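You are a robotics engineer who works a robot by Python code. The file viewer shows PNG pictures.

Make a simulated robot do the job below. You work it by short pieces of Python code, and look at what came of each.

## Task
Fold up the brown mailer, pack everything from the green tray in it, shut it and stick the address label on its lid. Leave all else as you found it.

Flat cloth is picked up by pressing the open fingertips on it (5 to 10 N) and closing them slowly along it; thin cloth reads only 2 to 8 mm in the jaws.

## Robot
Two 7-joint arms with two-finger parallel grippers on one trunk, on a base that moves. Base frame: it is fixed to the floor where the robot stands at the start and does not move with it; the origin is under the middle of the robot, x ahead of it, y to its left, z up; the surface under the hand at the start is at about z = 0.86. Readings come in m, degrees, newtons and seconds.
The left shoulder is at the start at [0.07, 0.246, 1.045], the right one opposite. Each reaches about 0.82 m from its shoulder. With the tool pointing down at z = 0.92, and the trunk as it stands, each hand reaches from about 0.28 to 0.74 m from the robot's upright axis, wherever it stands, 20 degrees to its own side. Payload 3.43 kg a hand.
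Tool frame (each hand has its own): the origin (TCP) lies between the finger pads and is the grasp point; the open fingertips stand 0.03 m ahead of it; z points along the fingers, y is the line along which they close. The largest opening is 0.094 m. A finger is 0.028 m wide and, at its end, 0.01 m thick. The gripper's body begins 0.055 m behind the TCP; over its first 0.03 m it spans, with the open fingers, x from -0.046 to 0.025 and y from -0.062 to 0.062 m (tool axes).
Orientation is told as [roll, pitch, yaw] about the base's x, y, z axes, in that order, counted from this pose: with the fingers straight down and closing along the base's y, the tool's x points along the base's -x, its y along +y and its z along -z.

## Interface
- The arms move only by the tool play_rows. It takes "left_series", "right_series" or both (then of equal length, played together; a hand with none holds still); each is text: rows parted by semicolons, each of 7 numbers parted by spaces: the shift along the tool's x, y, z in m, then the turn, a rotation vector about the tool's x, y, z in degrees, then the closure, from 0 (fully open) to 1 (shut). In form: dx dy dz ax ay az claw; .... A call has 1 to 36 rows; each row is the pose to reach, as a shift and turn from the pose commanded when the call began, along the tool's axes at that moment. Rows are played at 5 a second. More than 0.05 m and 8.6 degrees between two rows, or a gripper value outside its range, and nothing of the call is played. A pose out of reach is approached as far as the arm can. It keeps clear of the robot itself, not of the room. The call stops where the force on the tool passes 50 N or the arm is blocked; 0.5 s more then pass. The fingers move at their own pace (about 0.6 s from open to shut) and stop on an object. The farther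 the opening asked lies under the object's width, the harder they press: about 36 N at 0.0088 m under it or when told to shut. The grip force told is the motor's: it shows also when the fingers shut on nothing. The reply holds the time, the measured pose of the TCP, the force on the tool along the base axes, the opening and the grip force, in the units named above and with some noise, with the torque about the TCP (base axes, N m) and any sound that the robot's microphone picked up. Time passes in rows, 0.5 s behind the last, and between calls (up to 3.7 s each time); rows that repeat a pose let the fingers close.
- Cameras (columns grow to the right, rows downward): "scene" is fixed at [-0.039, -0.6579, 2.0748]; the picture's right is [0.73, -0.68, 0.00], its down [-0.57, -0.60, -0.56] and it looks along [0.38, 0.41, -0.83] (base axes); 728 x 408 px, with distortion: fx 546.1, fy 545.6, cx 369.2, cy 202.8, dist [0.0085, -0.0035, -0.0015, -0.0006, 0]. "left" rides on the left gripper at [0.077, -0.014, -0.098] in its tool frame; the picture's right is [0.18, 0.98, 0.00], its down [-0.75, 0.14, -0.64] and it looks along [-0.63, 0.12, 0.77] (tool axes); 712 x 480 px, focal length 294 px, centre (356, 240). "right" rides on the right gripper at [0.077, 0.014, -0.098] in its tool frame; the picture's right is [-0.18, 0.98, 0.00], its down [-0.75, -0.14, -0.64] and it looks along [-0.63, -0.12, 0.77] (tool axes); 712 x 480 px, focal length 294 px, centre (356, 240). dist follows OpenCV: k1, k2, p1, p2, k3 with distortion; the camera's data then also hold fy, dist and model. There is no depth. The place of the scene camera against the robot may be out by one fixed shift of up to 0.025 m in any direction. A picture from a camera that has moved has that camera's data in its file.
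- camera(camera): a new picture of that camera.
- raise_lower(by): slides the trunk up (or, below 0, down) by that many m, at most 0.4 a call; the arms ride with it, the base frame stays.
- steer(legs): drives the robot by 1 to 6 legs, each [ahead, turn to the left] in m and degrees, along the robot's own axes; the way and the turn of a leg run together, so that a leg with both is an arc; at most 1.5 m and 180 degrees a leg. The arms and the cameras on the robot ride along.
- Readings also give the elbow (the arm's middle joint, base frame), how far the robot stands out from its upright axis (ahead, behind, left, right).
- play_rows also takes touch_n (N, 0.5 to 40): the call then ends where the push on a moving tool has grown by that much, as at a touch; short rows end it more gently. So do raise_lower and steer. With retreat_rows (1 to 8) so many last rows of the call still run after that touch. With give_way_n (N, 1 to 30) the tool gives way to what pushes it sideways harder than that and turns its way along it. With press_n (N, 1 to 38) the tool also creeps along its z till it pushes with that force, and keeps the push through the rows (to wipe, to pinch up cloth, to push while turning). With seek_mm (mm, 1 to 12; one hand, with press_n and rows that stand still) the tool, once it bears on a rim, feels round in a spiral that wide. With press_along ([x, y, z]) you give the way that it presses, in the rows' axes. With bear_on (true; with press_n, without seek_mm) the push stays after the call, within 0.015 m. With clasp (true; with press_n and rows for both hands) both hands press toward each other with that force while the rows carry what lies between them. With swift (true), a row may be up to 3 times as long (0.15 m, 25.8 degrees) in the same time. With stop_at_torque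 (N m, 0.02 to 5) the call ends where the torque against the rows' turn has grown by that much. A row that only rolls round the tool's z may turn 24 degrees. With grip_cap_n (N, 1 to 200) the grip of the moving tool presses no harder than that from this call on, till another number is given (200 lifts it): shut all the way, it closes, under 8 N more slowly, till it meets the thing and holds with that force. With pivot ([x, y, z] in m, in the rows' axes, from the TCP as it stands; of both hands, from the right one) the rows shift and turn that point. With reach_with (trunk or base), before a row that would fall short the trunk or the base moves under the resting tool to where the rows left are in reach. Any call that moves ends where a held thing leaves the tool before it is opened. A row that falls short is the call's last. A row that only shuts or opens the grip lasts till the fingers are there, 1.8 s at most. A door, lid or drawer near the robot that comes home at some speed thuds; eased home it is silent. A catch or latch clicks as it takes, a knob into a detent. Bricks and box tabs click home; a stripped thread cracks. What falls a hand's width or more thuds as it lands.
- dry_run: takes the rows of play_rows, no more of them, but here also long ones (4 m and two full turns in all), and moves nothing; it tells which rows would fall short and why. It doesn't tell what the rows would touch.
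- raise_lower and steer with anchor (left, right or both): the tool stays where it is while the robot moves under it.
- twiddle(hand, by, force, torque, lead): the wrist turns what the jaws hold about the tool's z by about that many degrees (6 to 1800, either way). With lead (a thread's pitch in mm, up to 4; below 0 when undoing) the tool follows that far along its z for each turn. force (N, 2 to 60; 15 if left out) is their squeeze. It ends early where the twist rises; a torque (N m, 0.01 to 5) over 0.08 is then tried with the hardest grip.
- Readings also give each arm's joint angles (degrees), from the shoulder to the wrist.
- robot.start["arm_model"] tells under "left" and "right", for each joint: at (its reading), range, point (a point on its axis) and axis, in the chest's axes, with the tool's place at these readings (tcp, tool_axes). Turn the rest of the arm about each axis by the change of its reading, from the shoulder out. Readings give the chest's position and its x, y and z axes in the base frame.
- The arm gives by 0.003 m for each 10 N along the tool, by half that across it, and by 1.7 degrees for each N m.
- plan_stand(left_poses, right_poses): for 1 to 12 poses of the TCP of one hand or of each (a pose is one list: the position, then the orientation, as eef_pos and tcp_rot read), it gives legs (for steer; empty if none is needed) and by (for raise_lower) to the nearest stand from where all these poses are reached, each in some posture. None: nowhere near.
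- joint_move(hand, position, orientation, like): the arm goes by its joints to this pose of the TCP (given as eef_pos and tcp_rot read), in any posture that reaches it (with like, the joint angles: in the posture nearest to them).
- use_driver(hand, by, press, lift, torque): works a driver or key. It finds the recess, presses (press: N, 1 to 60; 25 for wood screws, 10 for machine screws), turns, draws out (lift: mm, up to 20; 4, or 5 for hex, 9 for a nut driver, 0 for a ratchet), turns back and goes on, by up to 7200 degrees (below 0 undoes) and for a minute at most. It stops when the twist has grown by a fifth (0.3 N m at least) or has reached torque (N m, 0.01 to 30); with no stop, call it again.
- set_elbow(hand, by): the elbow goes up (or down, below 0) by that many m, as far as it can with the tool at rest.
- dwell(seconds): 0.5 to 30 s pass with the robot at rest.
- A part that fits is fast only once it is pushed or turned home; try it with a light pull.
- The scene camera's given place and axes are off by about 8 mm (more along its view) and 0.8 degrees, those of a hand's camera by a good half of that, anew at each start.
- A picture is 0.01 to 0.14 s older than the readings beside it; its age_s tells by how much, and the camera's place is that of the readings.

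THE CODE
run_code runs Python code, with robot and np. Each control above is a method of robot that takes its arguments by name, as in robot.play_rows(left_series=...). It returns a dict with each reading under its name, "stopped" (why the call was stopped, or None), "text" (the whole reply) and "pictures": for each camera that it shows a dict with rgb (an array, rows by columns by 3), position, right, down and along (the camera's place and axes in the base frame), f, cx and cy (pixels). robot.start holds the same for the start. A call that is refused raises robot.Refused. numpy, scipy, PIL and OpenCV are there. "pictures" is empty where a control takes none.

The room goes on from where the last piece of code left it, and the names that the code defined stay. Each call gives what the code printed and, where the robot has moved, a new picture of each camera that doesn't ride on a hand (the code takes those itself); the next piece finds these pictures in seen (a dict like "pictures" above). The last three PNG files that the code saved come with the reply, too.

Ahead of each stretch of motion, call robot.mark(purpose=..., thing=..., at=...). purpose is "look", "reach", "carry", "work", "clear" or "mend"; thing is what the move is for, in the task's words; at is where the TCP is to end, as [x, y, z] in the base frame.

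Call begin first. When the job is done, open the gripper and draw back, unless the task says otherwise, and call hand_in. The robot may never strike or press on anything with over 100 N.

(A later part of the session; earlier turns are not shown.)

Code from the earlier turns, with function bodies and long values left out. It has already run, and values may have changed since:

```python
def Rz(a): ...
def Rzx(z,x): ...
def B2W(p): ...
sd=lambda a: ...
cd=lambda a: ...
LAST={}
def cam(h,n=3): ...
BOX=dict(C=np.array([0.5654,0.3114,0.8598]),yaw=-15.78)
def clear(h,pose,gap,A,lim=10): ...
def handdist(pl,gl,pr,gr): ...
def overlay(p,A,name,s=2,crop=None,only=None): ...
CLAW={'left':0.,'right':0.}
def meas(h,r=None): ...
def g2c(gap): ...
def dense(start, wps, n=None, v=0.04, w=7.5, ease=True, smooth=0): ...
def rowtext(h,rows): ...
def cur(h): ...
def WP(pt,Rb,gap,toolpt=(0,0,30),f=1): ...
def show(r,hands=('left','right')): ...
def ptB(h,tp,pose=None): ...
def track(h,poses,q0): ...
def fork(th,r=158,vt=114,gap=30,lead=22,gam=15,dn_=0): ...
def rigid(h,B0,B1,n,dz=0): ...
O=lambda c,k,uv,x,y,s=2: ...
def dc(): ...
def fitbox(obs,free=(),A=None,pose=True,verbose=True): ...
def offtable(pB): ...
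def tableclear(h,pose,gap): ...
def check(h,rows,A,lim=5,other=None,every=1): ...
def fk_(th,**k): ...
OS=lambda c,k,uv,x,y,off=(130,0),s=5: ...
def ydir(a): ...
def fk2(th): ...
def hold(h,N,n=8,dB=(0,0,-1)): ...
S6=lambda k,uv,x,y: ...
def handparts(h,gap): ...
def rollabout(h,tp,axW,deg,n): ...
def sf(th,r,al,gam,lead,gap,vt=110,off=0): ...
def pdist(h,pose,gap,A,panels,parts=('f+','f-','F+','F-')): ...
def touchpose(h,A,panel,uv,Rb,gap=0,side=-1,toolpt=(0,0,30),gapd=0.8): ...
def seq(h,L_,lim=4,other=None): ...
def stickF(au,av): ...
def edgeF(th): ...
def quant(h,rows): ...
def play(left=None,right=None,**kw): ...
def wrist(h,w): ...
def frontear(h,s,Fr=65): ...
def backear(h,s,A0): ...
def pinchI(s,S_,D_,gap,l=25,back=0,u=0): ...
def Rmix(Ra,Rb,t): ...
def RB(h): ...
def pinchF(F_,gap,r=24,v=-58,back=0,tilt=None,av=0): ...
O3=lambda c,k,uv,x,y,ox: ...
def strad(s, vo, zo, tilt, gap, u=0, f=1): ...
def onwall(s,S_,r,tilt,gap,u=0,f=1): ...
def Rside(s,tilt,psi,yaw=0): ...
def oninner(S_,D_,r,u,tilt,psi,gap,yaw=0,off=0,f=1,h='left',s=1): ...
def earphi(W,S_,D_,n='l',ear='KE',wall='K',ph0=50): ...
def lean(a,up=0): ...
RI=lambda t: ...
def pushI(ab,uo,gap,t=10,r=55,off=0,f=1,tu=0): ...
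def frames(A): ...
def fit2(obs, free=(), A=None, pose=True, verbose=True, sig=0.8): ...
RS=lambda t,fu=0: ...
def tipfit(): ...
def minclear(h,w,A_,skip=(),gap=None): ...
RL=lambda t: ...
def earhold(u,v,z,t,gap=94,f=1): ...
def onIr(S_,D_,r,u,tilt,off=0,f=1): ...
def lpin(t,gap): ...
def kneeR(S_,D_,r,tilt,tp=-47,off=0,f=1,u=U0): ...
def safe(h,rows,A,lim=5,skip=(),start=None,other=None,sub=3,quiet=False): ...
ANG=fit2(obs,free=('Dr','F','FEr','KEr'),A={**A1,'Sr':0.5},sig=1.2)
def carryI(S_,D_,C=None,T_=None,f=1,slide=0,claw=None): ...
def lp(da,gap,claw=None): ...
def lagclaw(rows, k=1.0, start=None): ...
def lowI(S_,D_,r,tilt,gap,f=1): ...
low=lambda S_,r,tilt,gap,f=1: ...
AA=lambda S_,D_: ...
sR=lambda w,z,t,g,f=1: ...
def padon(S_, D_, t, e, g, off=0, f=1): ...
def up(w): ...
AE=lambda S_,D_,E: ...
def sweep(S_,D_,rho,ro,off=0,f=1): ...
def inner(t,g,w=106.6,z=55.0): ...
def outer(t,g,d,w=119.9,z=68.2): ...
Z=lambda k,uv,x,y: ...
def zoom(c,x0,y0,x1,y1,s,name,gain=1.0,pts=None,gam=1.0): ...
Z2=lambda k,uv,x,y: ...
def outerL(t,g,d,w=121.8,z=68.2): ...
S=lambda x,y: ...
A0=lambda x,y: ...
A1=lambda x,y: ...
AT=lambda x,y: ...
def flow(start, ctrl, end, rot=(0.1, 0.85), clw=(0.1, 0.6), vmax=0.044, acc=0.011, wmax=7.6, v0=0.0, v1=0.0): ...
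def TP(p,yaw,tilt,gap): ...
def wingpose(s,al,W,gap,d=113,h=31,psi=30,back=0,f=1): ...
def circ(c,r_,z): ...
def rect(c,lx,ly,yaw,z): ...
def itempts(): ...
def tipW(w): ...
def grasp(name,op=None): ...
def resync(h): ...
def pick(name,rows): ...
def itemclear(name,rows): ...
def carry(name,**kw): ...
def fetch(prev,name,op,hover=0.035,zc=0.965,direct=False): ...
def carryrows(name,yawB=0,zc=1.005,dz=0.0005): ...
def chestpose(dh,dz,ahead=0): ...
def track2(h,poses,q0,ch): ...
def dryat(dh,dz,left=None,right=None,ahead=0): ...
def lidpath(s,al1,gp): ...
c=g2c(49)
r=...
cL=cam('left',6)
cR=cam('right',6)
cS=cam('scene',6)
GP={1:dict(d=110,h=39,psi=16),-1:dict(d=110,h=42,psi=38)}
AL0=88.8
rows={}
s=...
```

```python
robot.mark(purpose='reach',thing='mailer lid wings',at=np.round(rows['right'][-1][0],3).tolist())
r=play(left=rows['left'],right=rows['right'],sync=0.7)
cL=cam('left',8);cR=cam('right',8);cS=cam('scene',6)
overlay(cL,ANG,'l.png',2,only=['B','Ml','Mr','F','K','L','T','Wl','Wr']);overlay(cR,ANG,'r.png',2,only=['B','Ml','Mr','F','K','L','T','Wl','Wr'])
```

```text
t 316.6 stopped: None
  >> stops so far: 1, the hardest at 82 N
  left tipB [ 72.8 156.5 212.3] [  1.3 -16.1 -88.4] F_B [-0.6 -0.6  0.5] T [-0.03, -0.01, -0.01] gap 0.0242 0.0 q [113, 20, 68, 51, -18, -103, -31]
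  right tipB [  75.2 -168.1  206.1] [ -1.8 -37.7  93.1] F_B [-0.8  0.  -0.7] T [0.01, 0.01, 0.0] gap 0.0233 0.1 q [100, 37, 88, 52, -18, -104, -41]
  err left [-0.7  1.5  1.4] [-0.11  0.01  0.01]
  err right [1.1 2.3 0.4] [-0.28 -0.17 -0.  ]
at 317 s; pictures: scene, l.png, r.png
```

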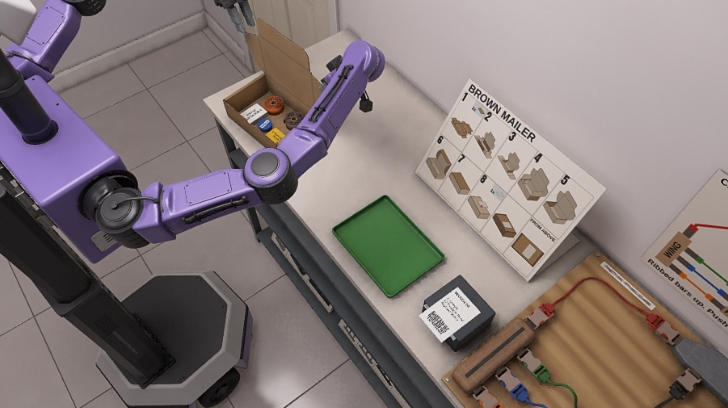

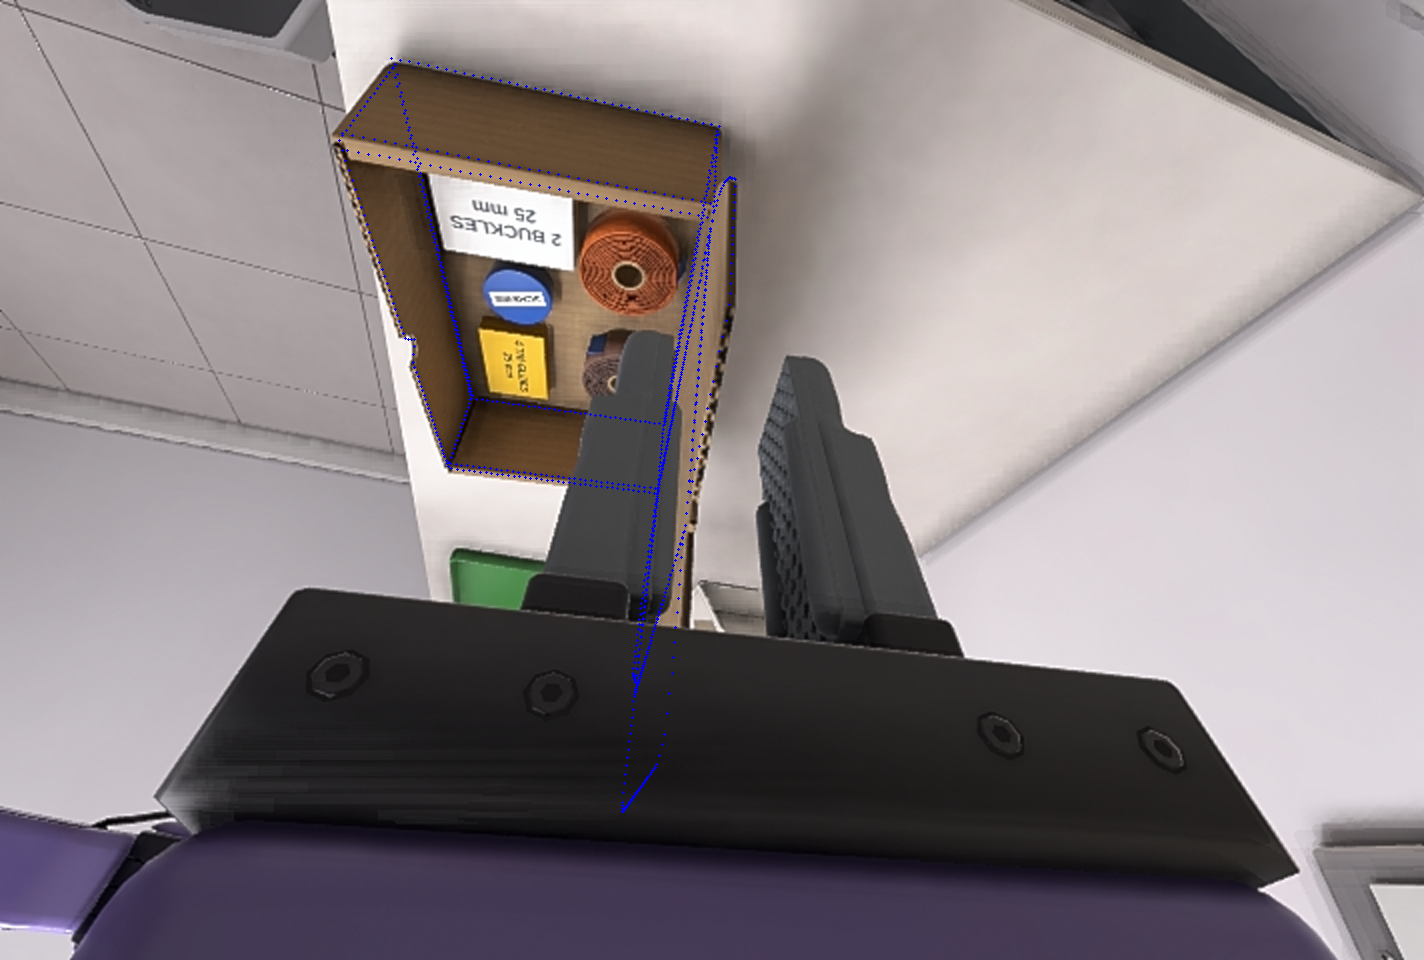

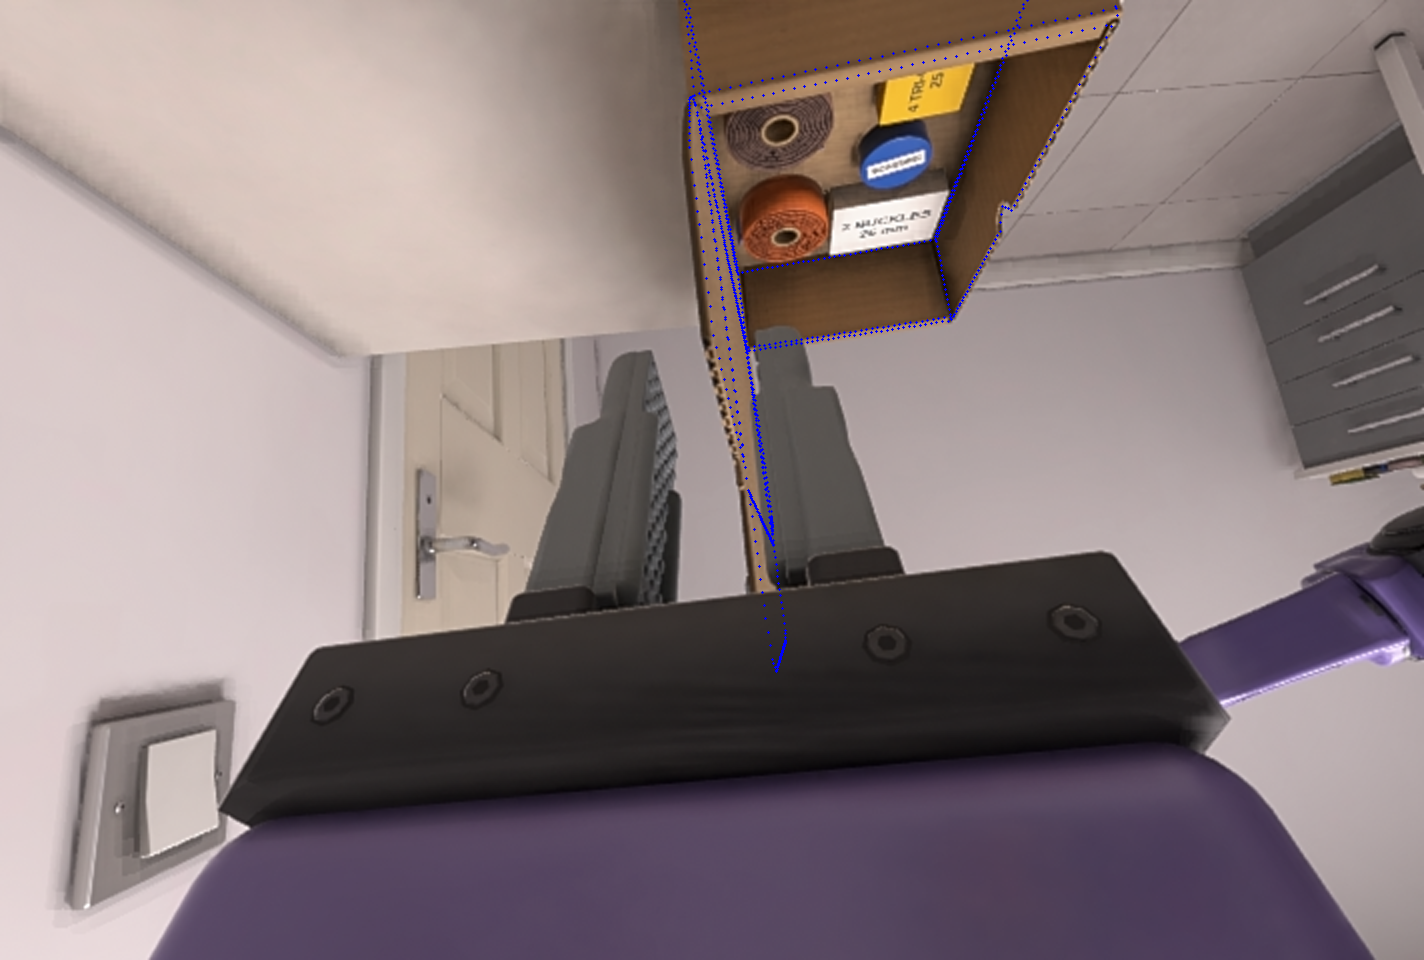

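```python
AL0=89.0
R2={}
for h,s in (('left',1),('right',-1)):
    g=wingpose(s,AL0,0,24,**GP[s]);R2[h]=[(p,R,CLAW[h]) for p,R,c in dense(cur(h),[g],n=4)]+[(g[0],g[1],1.0)]*3
robot.mark(purpose='reach',thing='mailer lid wings',at=np.round(R2['right'][-1][0],3).tolist())
r=play(left=R2['left'],right=R2['right'],grip_cap_n=16,sync=0.5)
if r['left_finger_gap']<0.008 and r['right_finger_gap']<0.008:
    n=17;ss=0.5-0.5*np.cos(np.pi*np.arange(1,n+1)/n);ss=0.5*ss+0.5*np.arange(1,n+1)/n
    st=[(AL0-9*x**2.5,92*x) for x in ss]
    for h,s in (('left',1),('right',-1)):
        R2[h]=[wingpose(s,a,W,0,**GP[s])[:3] for a,W in st]
    Af=lambda i:{**ANG,'L':90-st[i][0],'Wl':st[i][1],'Wr':st[i][1]}
    for i in range(0,n,2):
        print(i,[[c for c in clear(h,R2[h][i][:2],2,Af(i),12) if not(c[1][0] in 'fF' and c[2][0]=='W')][:2] for h in R2],handdist(R2['left'][i][:2],2,R2['right'][i][:2],2))
    play(left=R2['left'],right=R2['right'],dry=True)
```

```text
t 319.4 stopped: None
  >> left_mean force: [-0.52, 0.83, 0.62]
  >> right_mean force: [0.13, -1.54, 0.07]
  >> stops so far: 1, the hardest at 82 N
  left tipB [ 74.9 146.3 178.3] [  0.8 -16.  -88.4] F_B [0.9 1.7 0. ] T [0.0, 0.08, -0.02] gap 0.0022 15.7 q [110, 20, 68, 52, -22, -99, -32]
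  right tipB [  74.7 -150.1  179.6] [ -1.2 -38.   92.8] F_B [-0.2 -1.3 -0.1] T [0.0, 0.0, -0.03] gap 0.0021 17.7 q [98, 36, 87, 55, -20, -99, -42]
  err left [ 0.2  0.4 -0.4] [-0.1   0.16 -0.1 ]
  err right [-0.1 -0.6  0.1] [0.02 0.05 0.06]
0 [[], []] (270.3, 'f-', 'f+')
2 [[], []] (266.0, 'f-', 'f+')
4 [[], []] (258.7, 'f-', 'f+')
6 [[], []] (234.2, 'body', 'body')
8 [[], []] (195.1, 'body', 'body')
10 [[], []] (158.5, 'body', 'body')
12 [[], []] (128.7, 'body', 'body')
14 [[], []] (103.9, 'body', 'body')
16 [[], []] (84.4, 'body', 'body')
dry 17 rows: every row is in reach
at 319 s; pictures: scene
```

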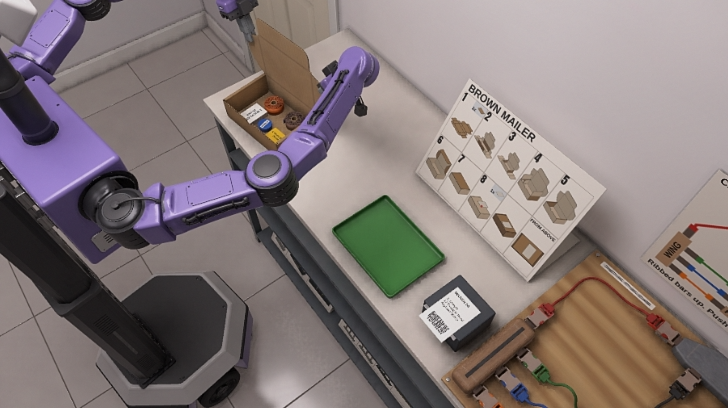

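```python
robot.mark(purpose='work',thing='mailer lid wings',at=np.round(R2['right'][-1][0],3).tolist())
r=play(left=R2['left'],right=R2['right'],sync=0)
ANG.update({'L':10,'Wl':92,'Wr':92})
cL=cam('left',6);cR=cam('right',6);cS=cam('scene',6)
ON=['B','Ml','Mr','F','K','L','T','Wl','Wr']
overlay(cL,ANG,'l.png',2,only=ON);overlay(cR,ANG,'r.png',2,only=ON);print(r['left_elbow'],r['right_elbow'])
```

```text
t 323.4 stopped: None
  >> stops so far: 1, the hardest at 82 N
  left tipB [ 19.6 104.8 170.6] [ -0.2 -26.1   3.9] F_B [-0.9 -0.6  0.3] T [0.03, -0.12, -0.12] gap 0.0022 15.9 q [143, 10, 38, 95, -44, -54, 75]
  right tipB [  15.  -106.6  171.9] [  0.6 -48.   -0.1] F_B [1.  0.1 0.8] T [-0.12, 0.15, 0.05] gap 0.0021 18.3 q [122, 42, 62, 118, -101, -76, 110]
  err left [ 1.2 -1.1  0.3] [ 0.11 -0.13 -0.08]
  err right [-0.4 -0.3  0.6] [ 0.06 -0.    0.31]
[0.1857, 0.5972, 1.3636] [0.2234, -0.0971, 1.257]
at 323 s; pictures: scene, l.png, r.png
```

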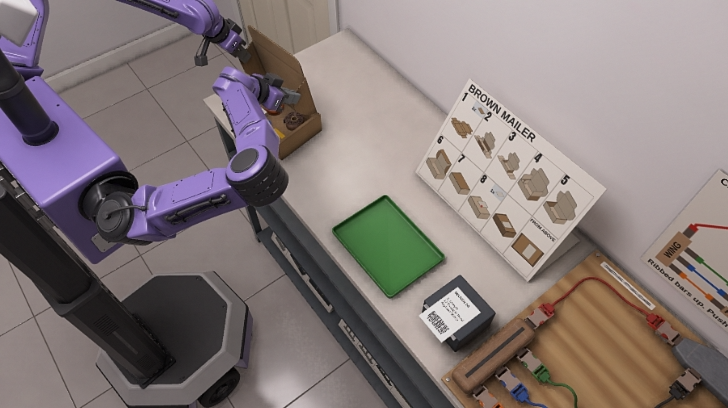

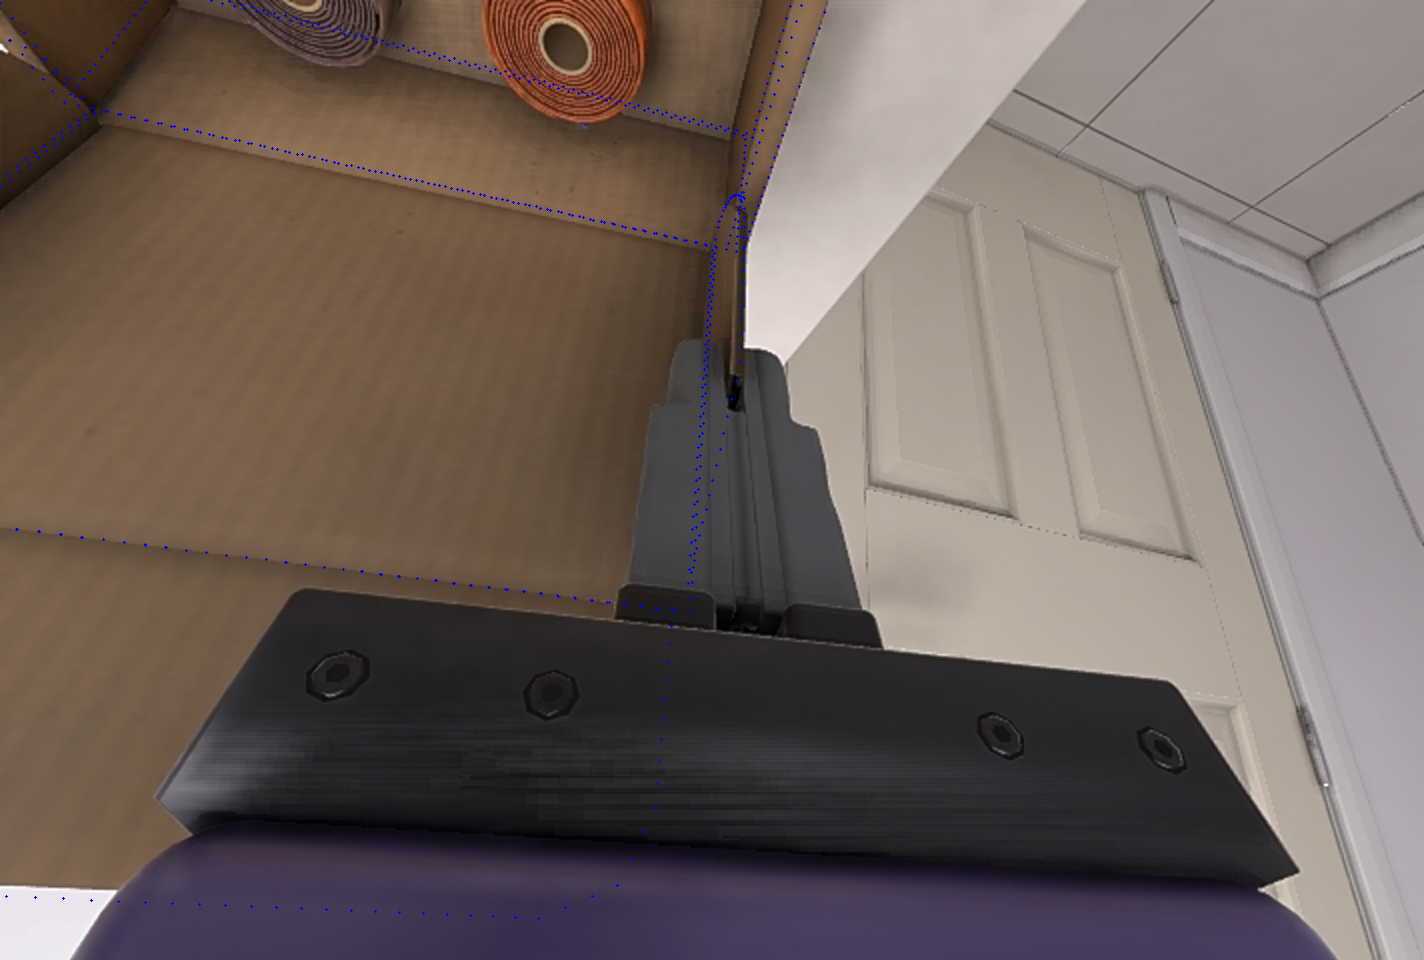

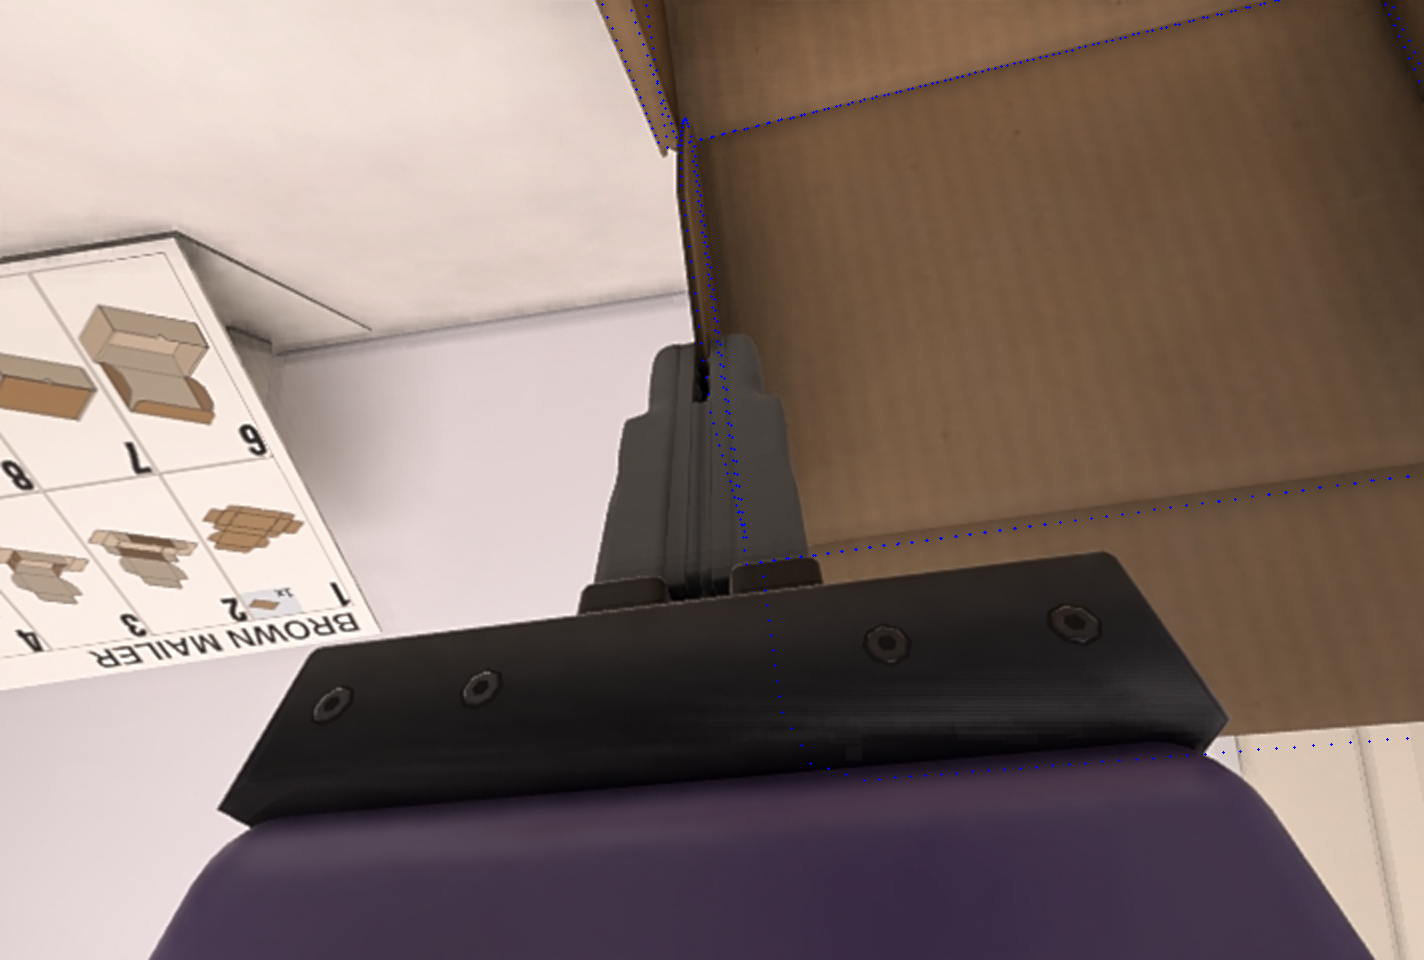

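```python
AL1=47;n=9;x=np.arange(1,n+1)/n;ss=0.6*(0.5-0.5*np.cos(np.pi*x))+0.4*x
st=[(80+(AL1-80)*x,92.5) for x in ss]
for h,s in (('left',1),('right',-1)): R2[h]=[wingpose(s,a,W,0,**GP[s])[:3] for a,W in st]
Af=lambda i:{**ANG,'L':90-st[i][0],'Wl':st[i][1],'Wr':st[i][1]}
for i in (4,8): print(i,[[c for c in clear(h,R2[h][i][:2],2,Af(i),15) if not(c[1][0] in 'fF' and c[2][0]=='W')][:2] for h in R2],handdist(R2['left'][i][:2],2,R2['right'][i][:2],2),tableclear('right',R2['right'][i],2))
d=robot.dry_run(left_series=rowtext('left',R2['left']),right_series=rowtext('right',R2['right']))['text'];print(d)
if 'every row' in d:
    robot.mark(purpose='work',thing='mailer lid',at=np.round(R2['right'][-1][0],3).tolist())
    r=play(left=R2['left'],right=R2['right'],sync=0)
    ANG.update({'L':90-AL1,'Wl':92.5,'Wr':92.5})
    cL=cam('left',6);cR=cam('right',6);cS=cam('scene',6)
    overlay(cL,ANG,'l.png',2,only=ON);overlay(cR,ANG,'r.png',2,only=ON);overlay(cS,ANG,'s.png',5,(130,0,370,180),only=ON);print(r['left_elbow'],r['right_elbow'])
```

```text
4 [[], []] (82.7, 'body', 'body') (105.6, 'cam2')
8 [[], []] (82.7, 'body', 'body') (52.4, 'cam')
every row is in reach
t 325.7 stopped: None
  >> stops so far: 1, the hardest at 82 N
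  left tipB [-26.8 104.7 123.5] [ -2.8 -59.6   6. ] F_B [0.9 0.4 5. ] T [0.08, -0.29, -0.06] gap 0.0022 15.6 q [147, -1, 32, 126, -119, -57, 163]
  right tipB [ -30.6 -105.8  122.9] [ 10.8 -80.6 -10.6] F_B [ 0.1 -0.2 -0.5] T [-0.07, -0.07, 0.0] gap 0.0021 17.4 q [105, 40, 50, 132, -148, -107, 156]
  err left [ 0.3 -0.3  0.6] [ 0.29 -0.58 -0.21]
  err right [-1.1  0.8  1.4] [ 0.06  0.15 -0.11]
[0.1714, 0.5469, 1.3766] [0.2495, -0.0898, 1.1909]
at 326 s; pictures: scene, l.png, r.png, s.png
```

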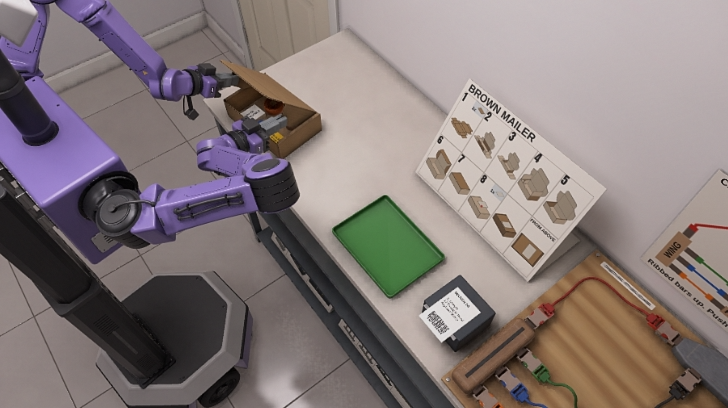

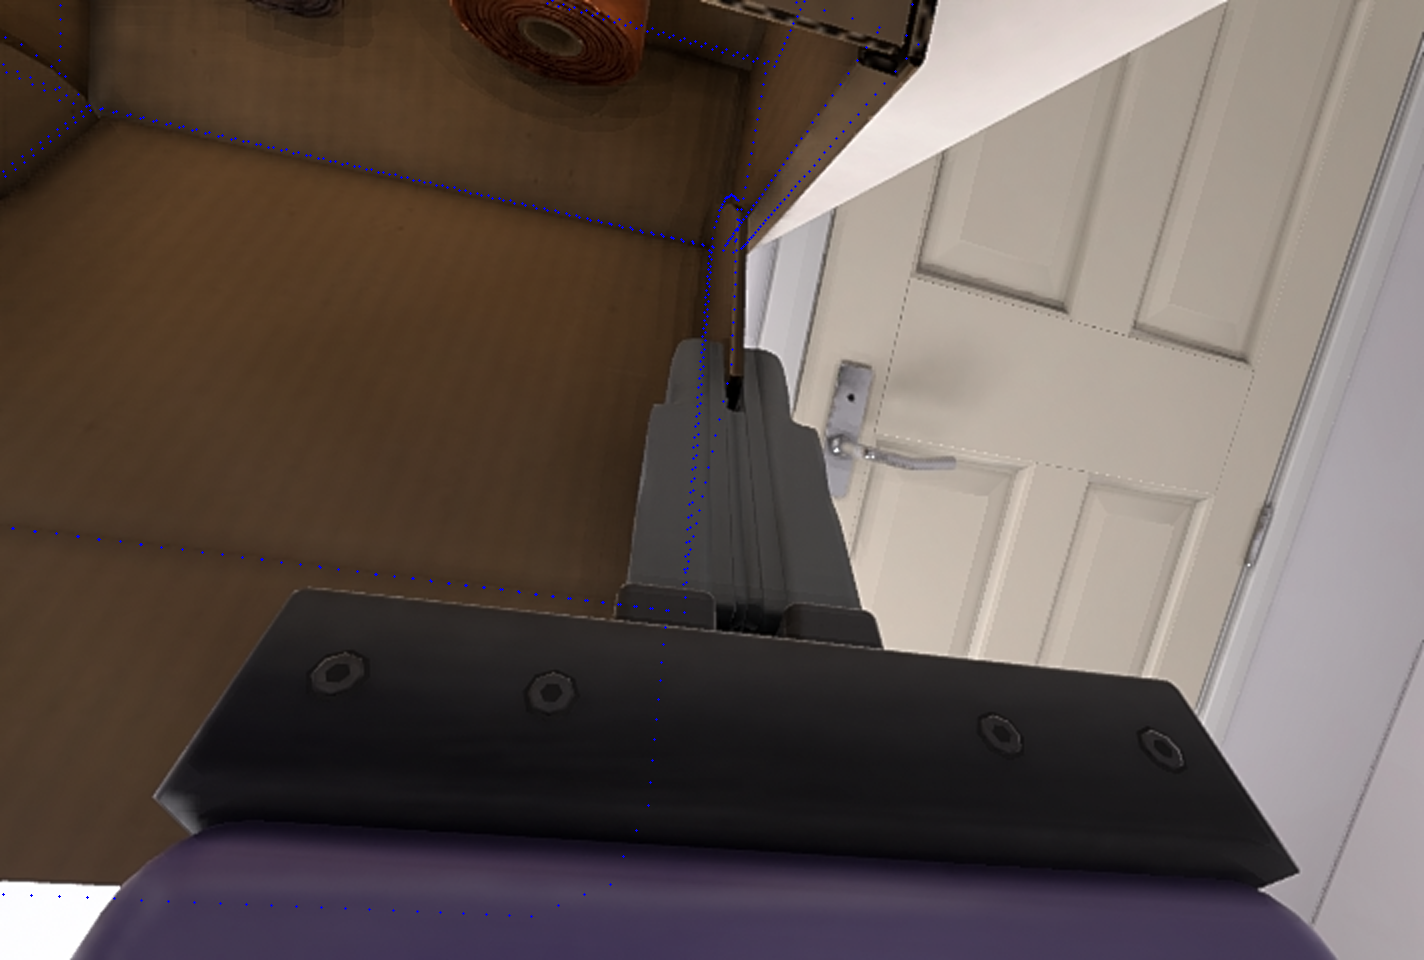

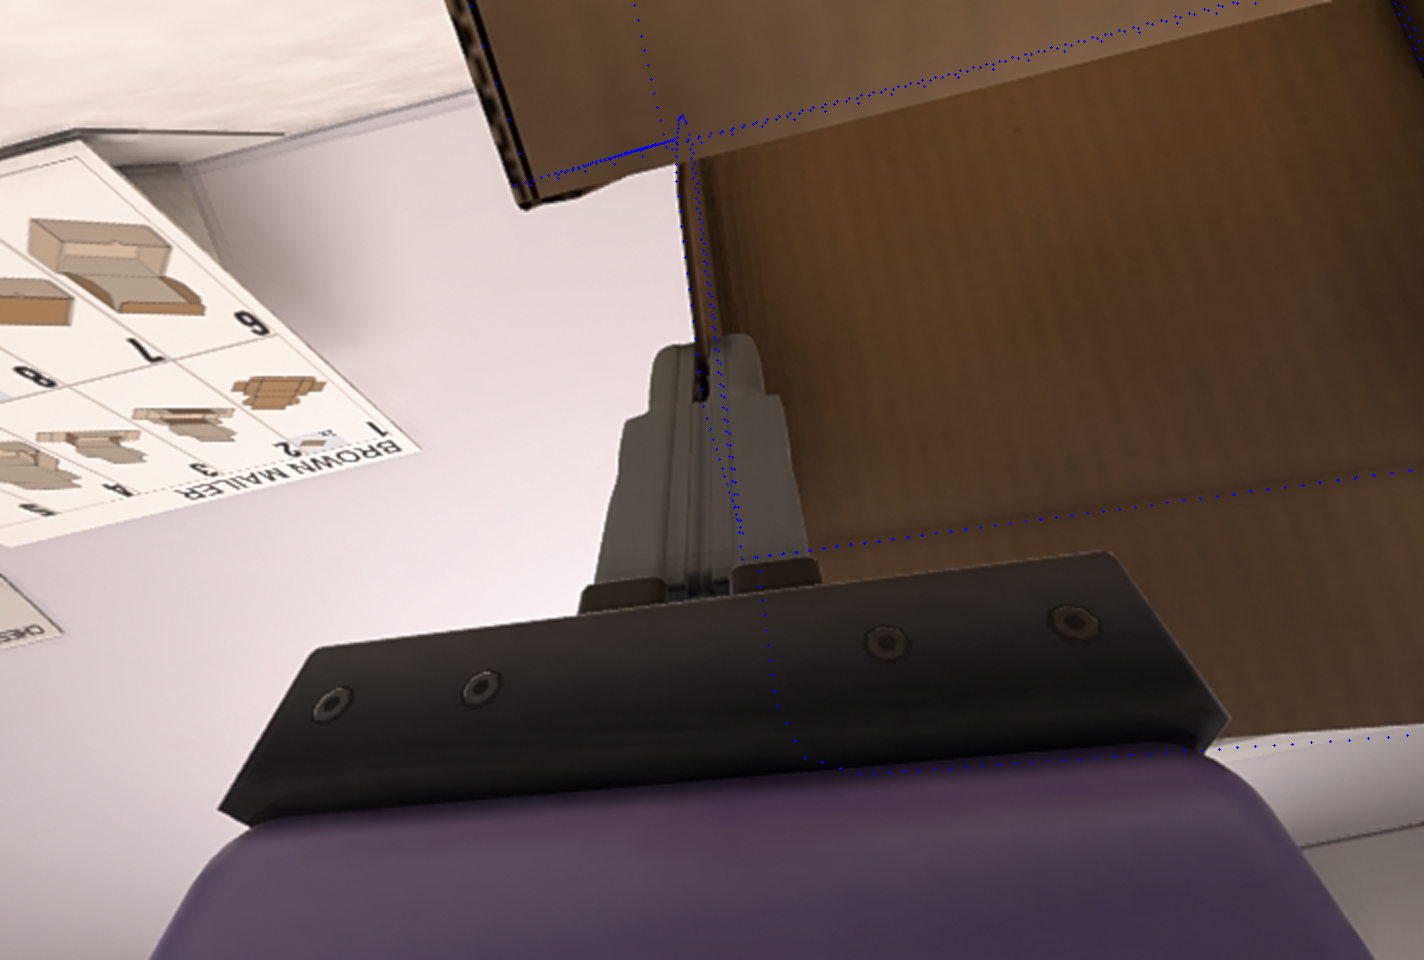

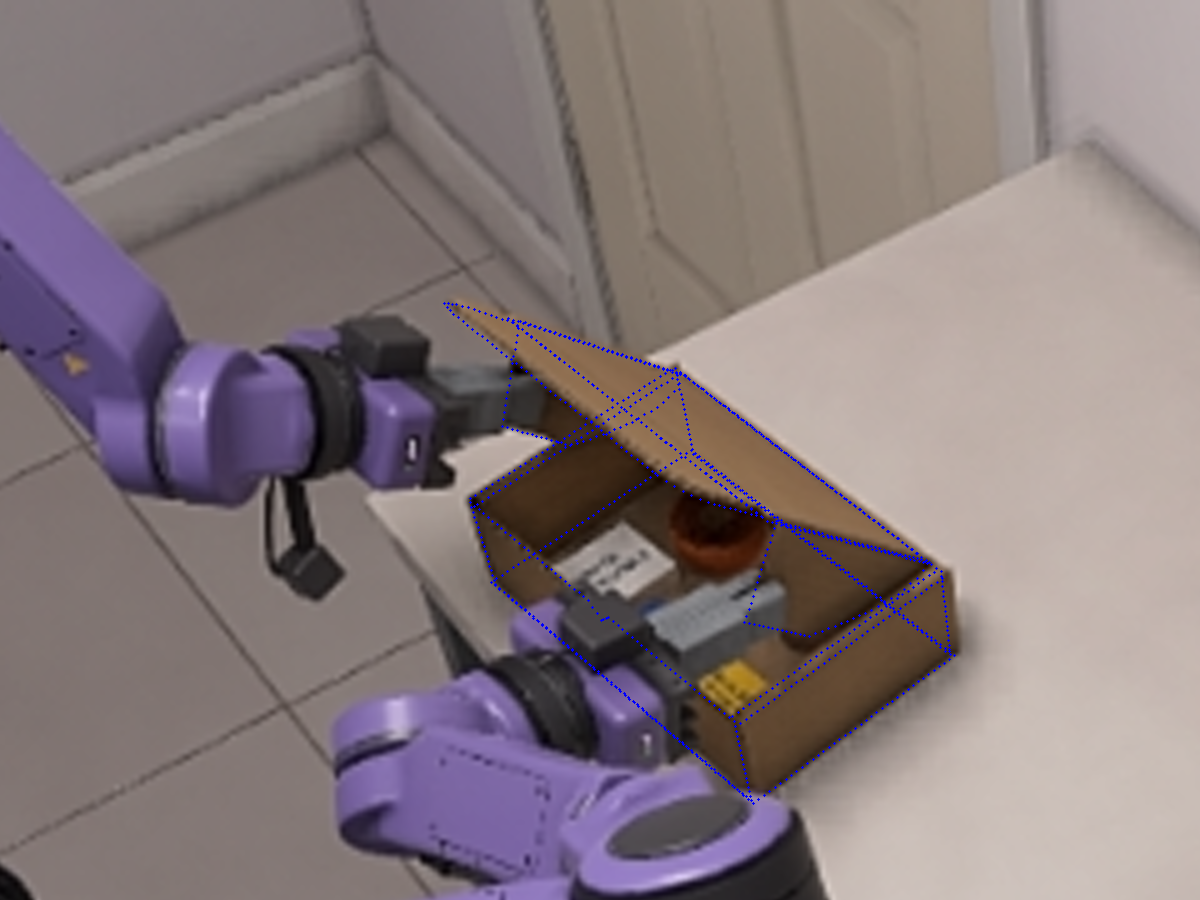

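```python
obs=[O(cL,'Sl',(-77.5,187.8,-1.6),922,60),O(cL,'F',(-145.3,116,-1.6),903,45),O(cL,'F',((-145.3,20,0),(-145.3,116,0)),702,3),O(cL,'K',(146.5,-107.5),97,118),O(cL,'K',((146.5,-100),(146.5,100)),560,216),O(cL,'L',((297,-100),(297,100)),20,528),O(cL,'L',((297,-100),(297,100)),600,600),
 O(cR,'Sr',(-77.5,-187.8,-1.6),520,208),O(cR,'F',((-145.3,-20,-1.6),(-145.3,-116,-1.6)),1330,2),O(cR,'F',((-145.3,-20,-1.6),(-145.3,-116,-1.6)),700,159),O(cR,'L',((297,-100),(297,100)),830,543),O(cR,'L',((297,-100),(297,100)),1420,465),
 O(cL,'T',((359.5,-80),(359.5,80)),4,881),O(cR,'T',((359.5,-80),(359.5,80)),1420,722),
 OS(cS,'B',(76.7,-118.8,-1.6),962,652),OS(cS,'Sr',(77.5,-187.8,-1.6),955,570)]
A=fit2(obs,free=('L','T'),A=ANG,sig=1.2);ANG.update(L=A['L'],T=A['T'])
VS=30
RE=lambda e:Rzx((cd(e),0,-sd(e)),(0,1,0))
def AT_(al,T_): return {**ANG,'L':90-al,'T':T_,'Wl':87}
def P2(A_,k,u,o=0): return (frames(A_)[k]@np.array([u,VS,-1.6-o,1]))[:3]
def ontuck(al,T_,r_,e,g,off=0,f=1):
    A_=AT_(al,T_);d0=14.
    for i in range(30):
        w=WP(P2(A_,'T',297+r_,d0),RE(e),g,(0,-g/2,30));d=pdist('left',w,g,A_,['T'],('f-','F-'))-0.9
        if d<0.1 or d0<=0:break
        d0=max(0,d0-d)
    return WP(P2(A_,'T',297+r_,d0+off),RE(e),g,(0,-g/2,30),f)
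def strT(al,T_,a=32,r_=38,dg=0,f=1):
    A_=AT_(al,T_);p=P2(A_,'T',297+r_);q=P2(A_,'L',297-a);d=q-p;g=np.linalg.norm(d);e=np.degrees(np.arctan2(d[0],d[2]))
    return WP((p+q)/2,RE(e),g-dg,f=f),round(float(e),1),round(float(g),1)
AL=90-ANG['L'];print(AL,[strT(AL,t)[1:] for t in (70,78,90,104)],strT(22,104)[1:])
s0=cur('left');c=g2c(20);r0=[(s0[0]+np.array([0,0,0.001]),s0[1],c),(s0[0]-0.003*s0[1][:,2]+np.array([0,0,0.001]),s0[1],c)]
e=ontuck(AL,2,38,93,56,off=10)
tipc=lambda pB,fr:B2W(pB)-0.03*Rmix(s0[1],e[1],fr)[:,2]
rows=r0+flow(r0[-1],[s0[0]-0.045*s0[1][:,2],tipc((-82,135,155),0.05),tipc((-85,165,215),0.3),tipc((-60,125,268),0.7),tipc((-22,55,262),0.95)],e,rot=(0.16,0.9),clw=(0.55,0.9),acc=0.009)
safe('left',rows[4:],AT_(AL,2),14,start=rows[3]);print([np.round(ptB('left',(0,0,30),w)).astype(int).tolist() for w in rows])
play(left=rows,dry=True)
for t in (0,20,40,60,70,78,82):
    w=ontuck(AL,t,38,93,56);print(t,np.round(ptB('left',(0,-28,30),w),1),[c for c in clear('left',w[:2],56,AT_(AL,t),6)][:2],[c for c in clear('right',cur('right')[:2],2,AT_(AL,t),10) if c[2]=='T'][:1])
```

```text
d [ 4.2  0.1 -0. ] box {'C': array([0.5094, 0.3055, 0.8612]), 'yaw': 1.9016287041840823} {'L': 43.0, 'T': -0.7} res [0.4 2.7 1.6 1.9 1.  0.2 0.2 0.8 0.7 0.1 0.3 0.2 0.1 0.  0.3 0.2]
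47.0 [(98.6, 58.4), (94.1, 55.5), (87.2, 50.8), (78.9, 44.6)] (53.9, 44.6)
19 rows [((10.1, np.float64(19.0), 56), ('f-', 'T'))]
[[-31, 106, 124], [-34, 106, 125], [-37, 106, 128], [-48, 107, 134], [-65, 112, 145], [-77, 127, 158], [-81, 140, 172], [-82, 148, 186], [-81, 152, 200], [-79, 153, 213], [-76, 150, 225], [-72, 144, 235], [-68, 137, 244], [-62, 128, 251], [-57, 118, 255], [-51, 107, 259], [-45, 95, 260], [-38, 83, 259], [-31, 69, 255], [-23, 53, 245], [-17, 39, 230], [-14, 32, 220], [-13, 30, 216]]
dry 23 rows: every row is in reach
0 [-46.7  30.  211.7] [(0.9, 'f-', 'T')] []
20 [-57.8  30.  200.3] [(1.0, 'f-', 'T')] []
40 [-63.5  30.  185.3] [(0.9, 'f-', 'T')] []
60 [-63.1  30.  171.3] [(1.3, 'f-', 'T')] []
70 [-61.2  30.  165. ] [(1.6, 'f-', 'T'), (3.5, 'f+', 'L')] []
78 [-58.9  30.  160.2] [(1.8, 'f-', 'T'), (2.2, 'f+', 'L')] [(4.4, 'F+', 'T')]
82 [-57.5  30.  157.9] [(1.4, 'f+', 'L'), (1.9, 'f-', 'T')] [(1.3, 'F+', 'T')]
at 326 s; pictures: scene
```

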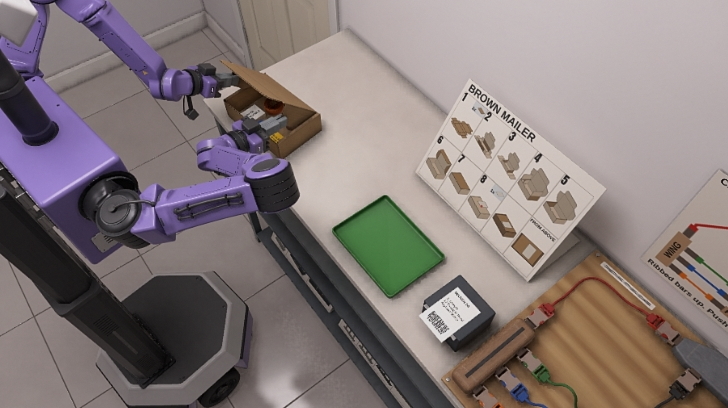

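```python
robot.mark(purpose='reach',thing='mailer tuck flap',at=np.round(rows[-1][0],3).tolist())
r=play(left=rows,sync=0.8)
A=AT_(AL,0)
cL=cam('left',6);cR=cam('right',6);cS=cam('scene',6)
overlay(cL,A,'l.png',2,only=ON);overlay(cR,A,'r.png',2,only=ON);print(r['left_elbow'],r['right_elbow'])
```

```text
t 330.9 stopped: None
  >> stops so far: 1, the hardest at 82 N
  left tipB [-12.5  28.7 214.9] [ -2.9   0.  -88. ] F_B [-0.2 -0.7  0.1] T [0.01, -0.01, 0.0] gap 0.056 0.0 q [121, 1, 62, 55, -12, -110, -8]
  right tipB [ -34.7 -105.9  122.9] [  9.7 -80.4  -9.6] F_B [-0.4  1.4  0.7] T [-0.07, 0.07, 0.02] gap 0.0021 18.2 q [106, 40, 50, 132, -148, -107, 156]
  err left [-0.4 -0.6 -1.8] [ 0.03 -0.04  0.08]
[0.2493, 0.5496, 1.2831] [0.2504, -0.0882, 1.1946]
at 331 s; pictures: scene, l.png, r.png
```

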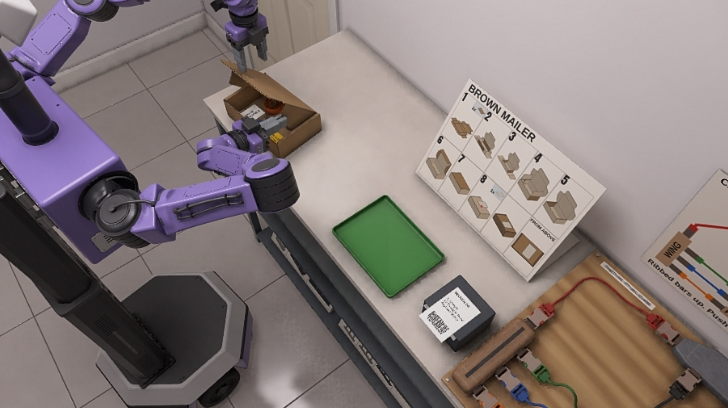

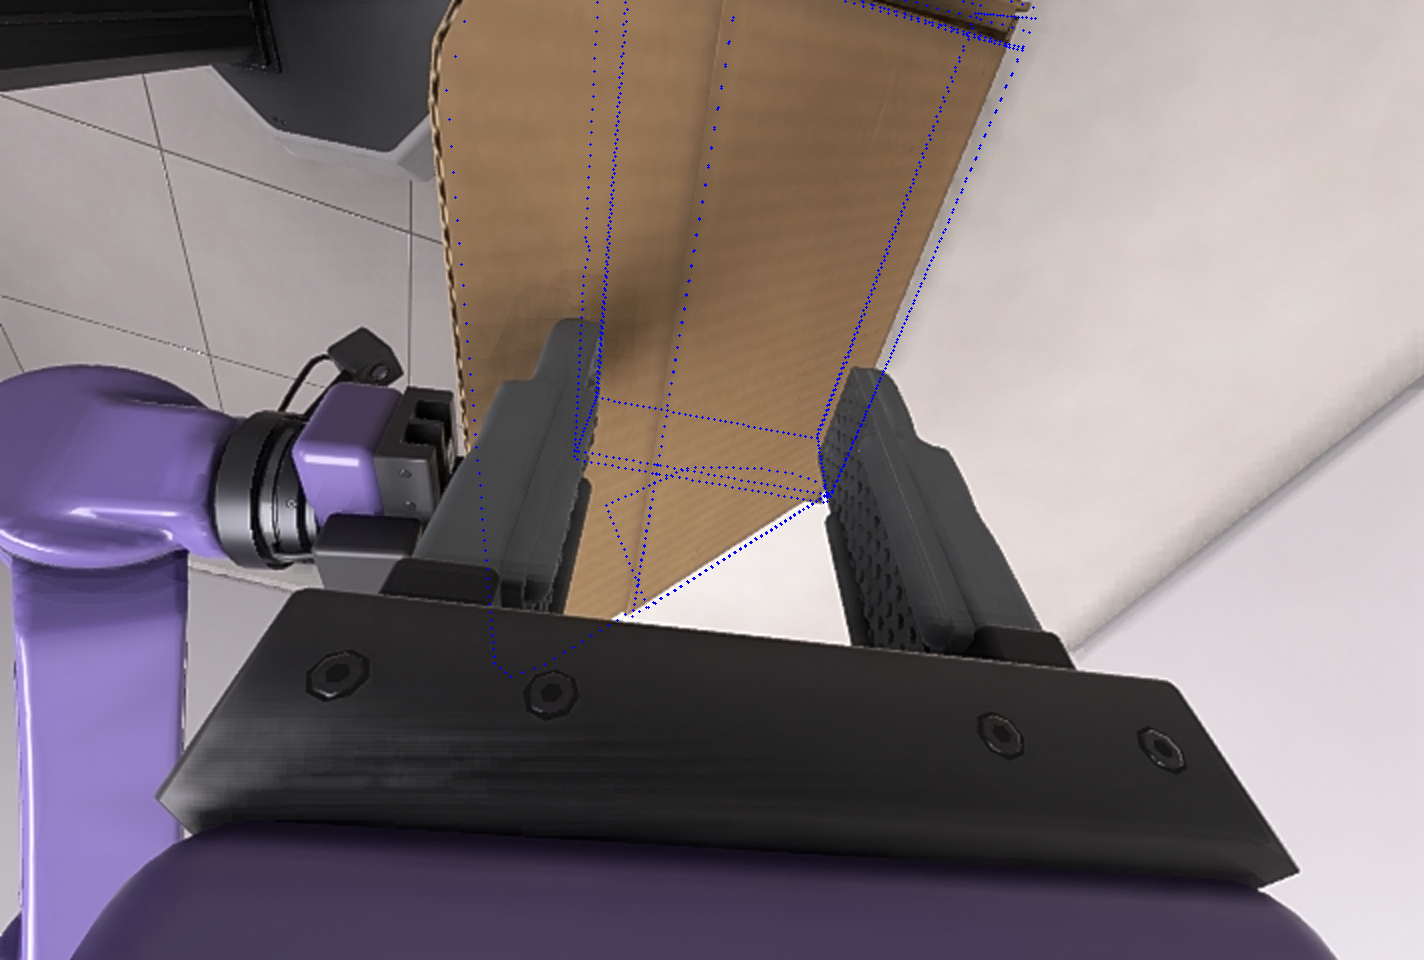

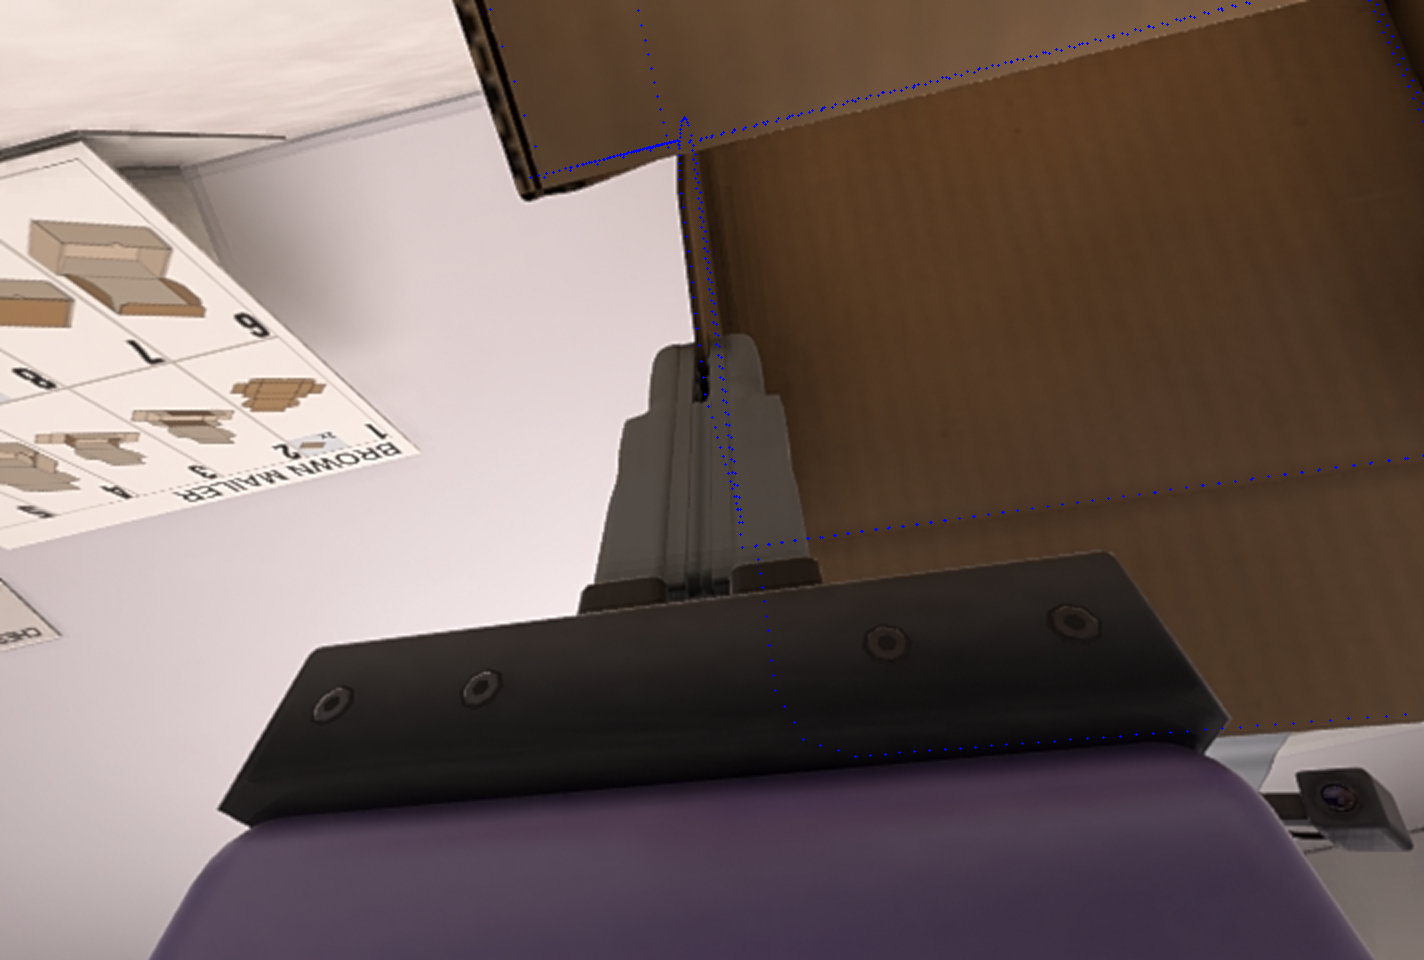

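```python
LH=((146.5,-100,-1.6),(146.5,100,-1.6));LT=((297,-100,-1.6),(297,100,-1.6));TE=((359.5,-80,-1.6),(359.5,80,-1.6))
obs=[O(cL,'L',LH,1004,50),O(cL,'L',LH,882,360),O(cL,'L',LT,724,10),O(cL,'L',LT,636,590),O(cL,'T',TE,437,150),O(cL,'T',TE,466,420),O(cL,'L',(297,-107.5,-1.6),628,612),O(cL,'Sl',(77.5,187.8,-1.6),1031,8),
 O(cR,'Sr',(-77.5,-187.8,-1.6),524,199),O(cR,'F',((-145.3,-20,-1.6),(-145.3,-116,-1.6)),1300,2),O(cR,'F',((-145.3,-20,-1.6),(-145.3,-116,-1.6)),700,152),O(cR,'L',((297,-100),(297,100)),830,543),O(cR,'L',((297,-100),(297,100)),1420,465),O(cR,'T',((359.5,-80),(359.5,80)),1420,722)]
A=fit2(obs,free=('L','T'),A=A,sig=1.0);ANG.update(L=A['L'],T=A['T']);AL=90-ANG['L']
overlay(cL,A,'l.png',2,only=ON)
T1=76
wp=[ontuck(AL,t,38,93,56) for t in (1,10,20,30,40,50,60,68,T1)]
rows=[(p,R,CLAW['left']) for p,R,c in dense(cur('left'),wp,v=0.007)]
print(len(rows),[c for c in clear('right',meas('right'),2,AT_(AL,T1),10) if c[2]=='T'][:1],clear('left',rows[-1][:2],56,AT_(AL,T1),6))
play(left=rows,dry=True)
```

```text
d [-2.5 -0.2  0.1] box {'C': array([0.5069, 0.3053, 0.8612]), 'yaw': 1.9997132773725066} {'L': 42.7, 'T': 1.8} res [3.8 0.1 0.  1.8 0.6 0.5 1.2 1.  0.5 0.9 0.2 0.3 0.2 0.7]
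12 [(4.7, 'F+', 'T')] [(1.7, 'f-', 'T'), (2.5, 'f+', 'L')]
dry 12 rows: every row is in reach
at 331 s; pictures: scene, l.png
```

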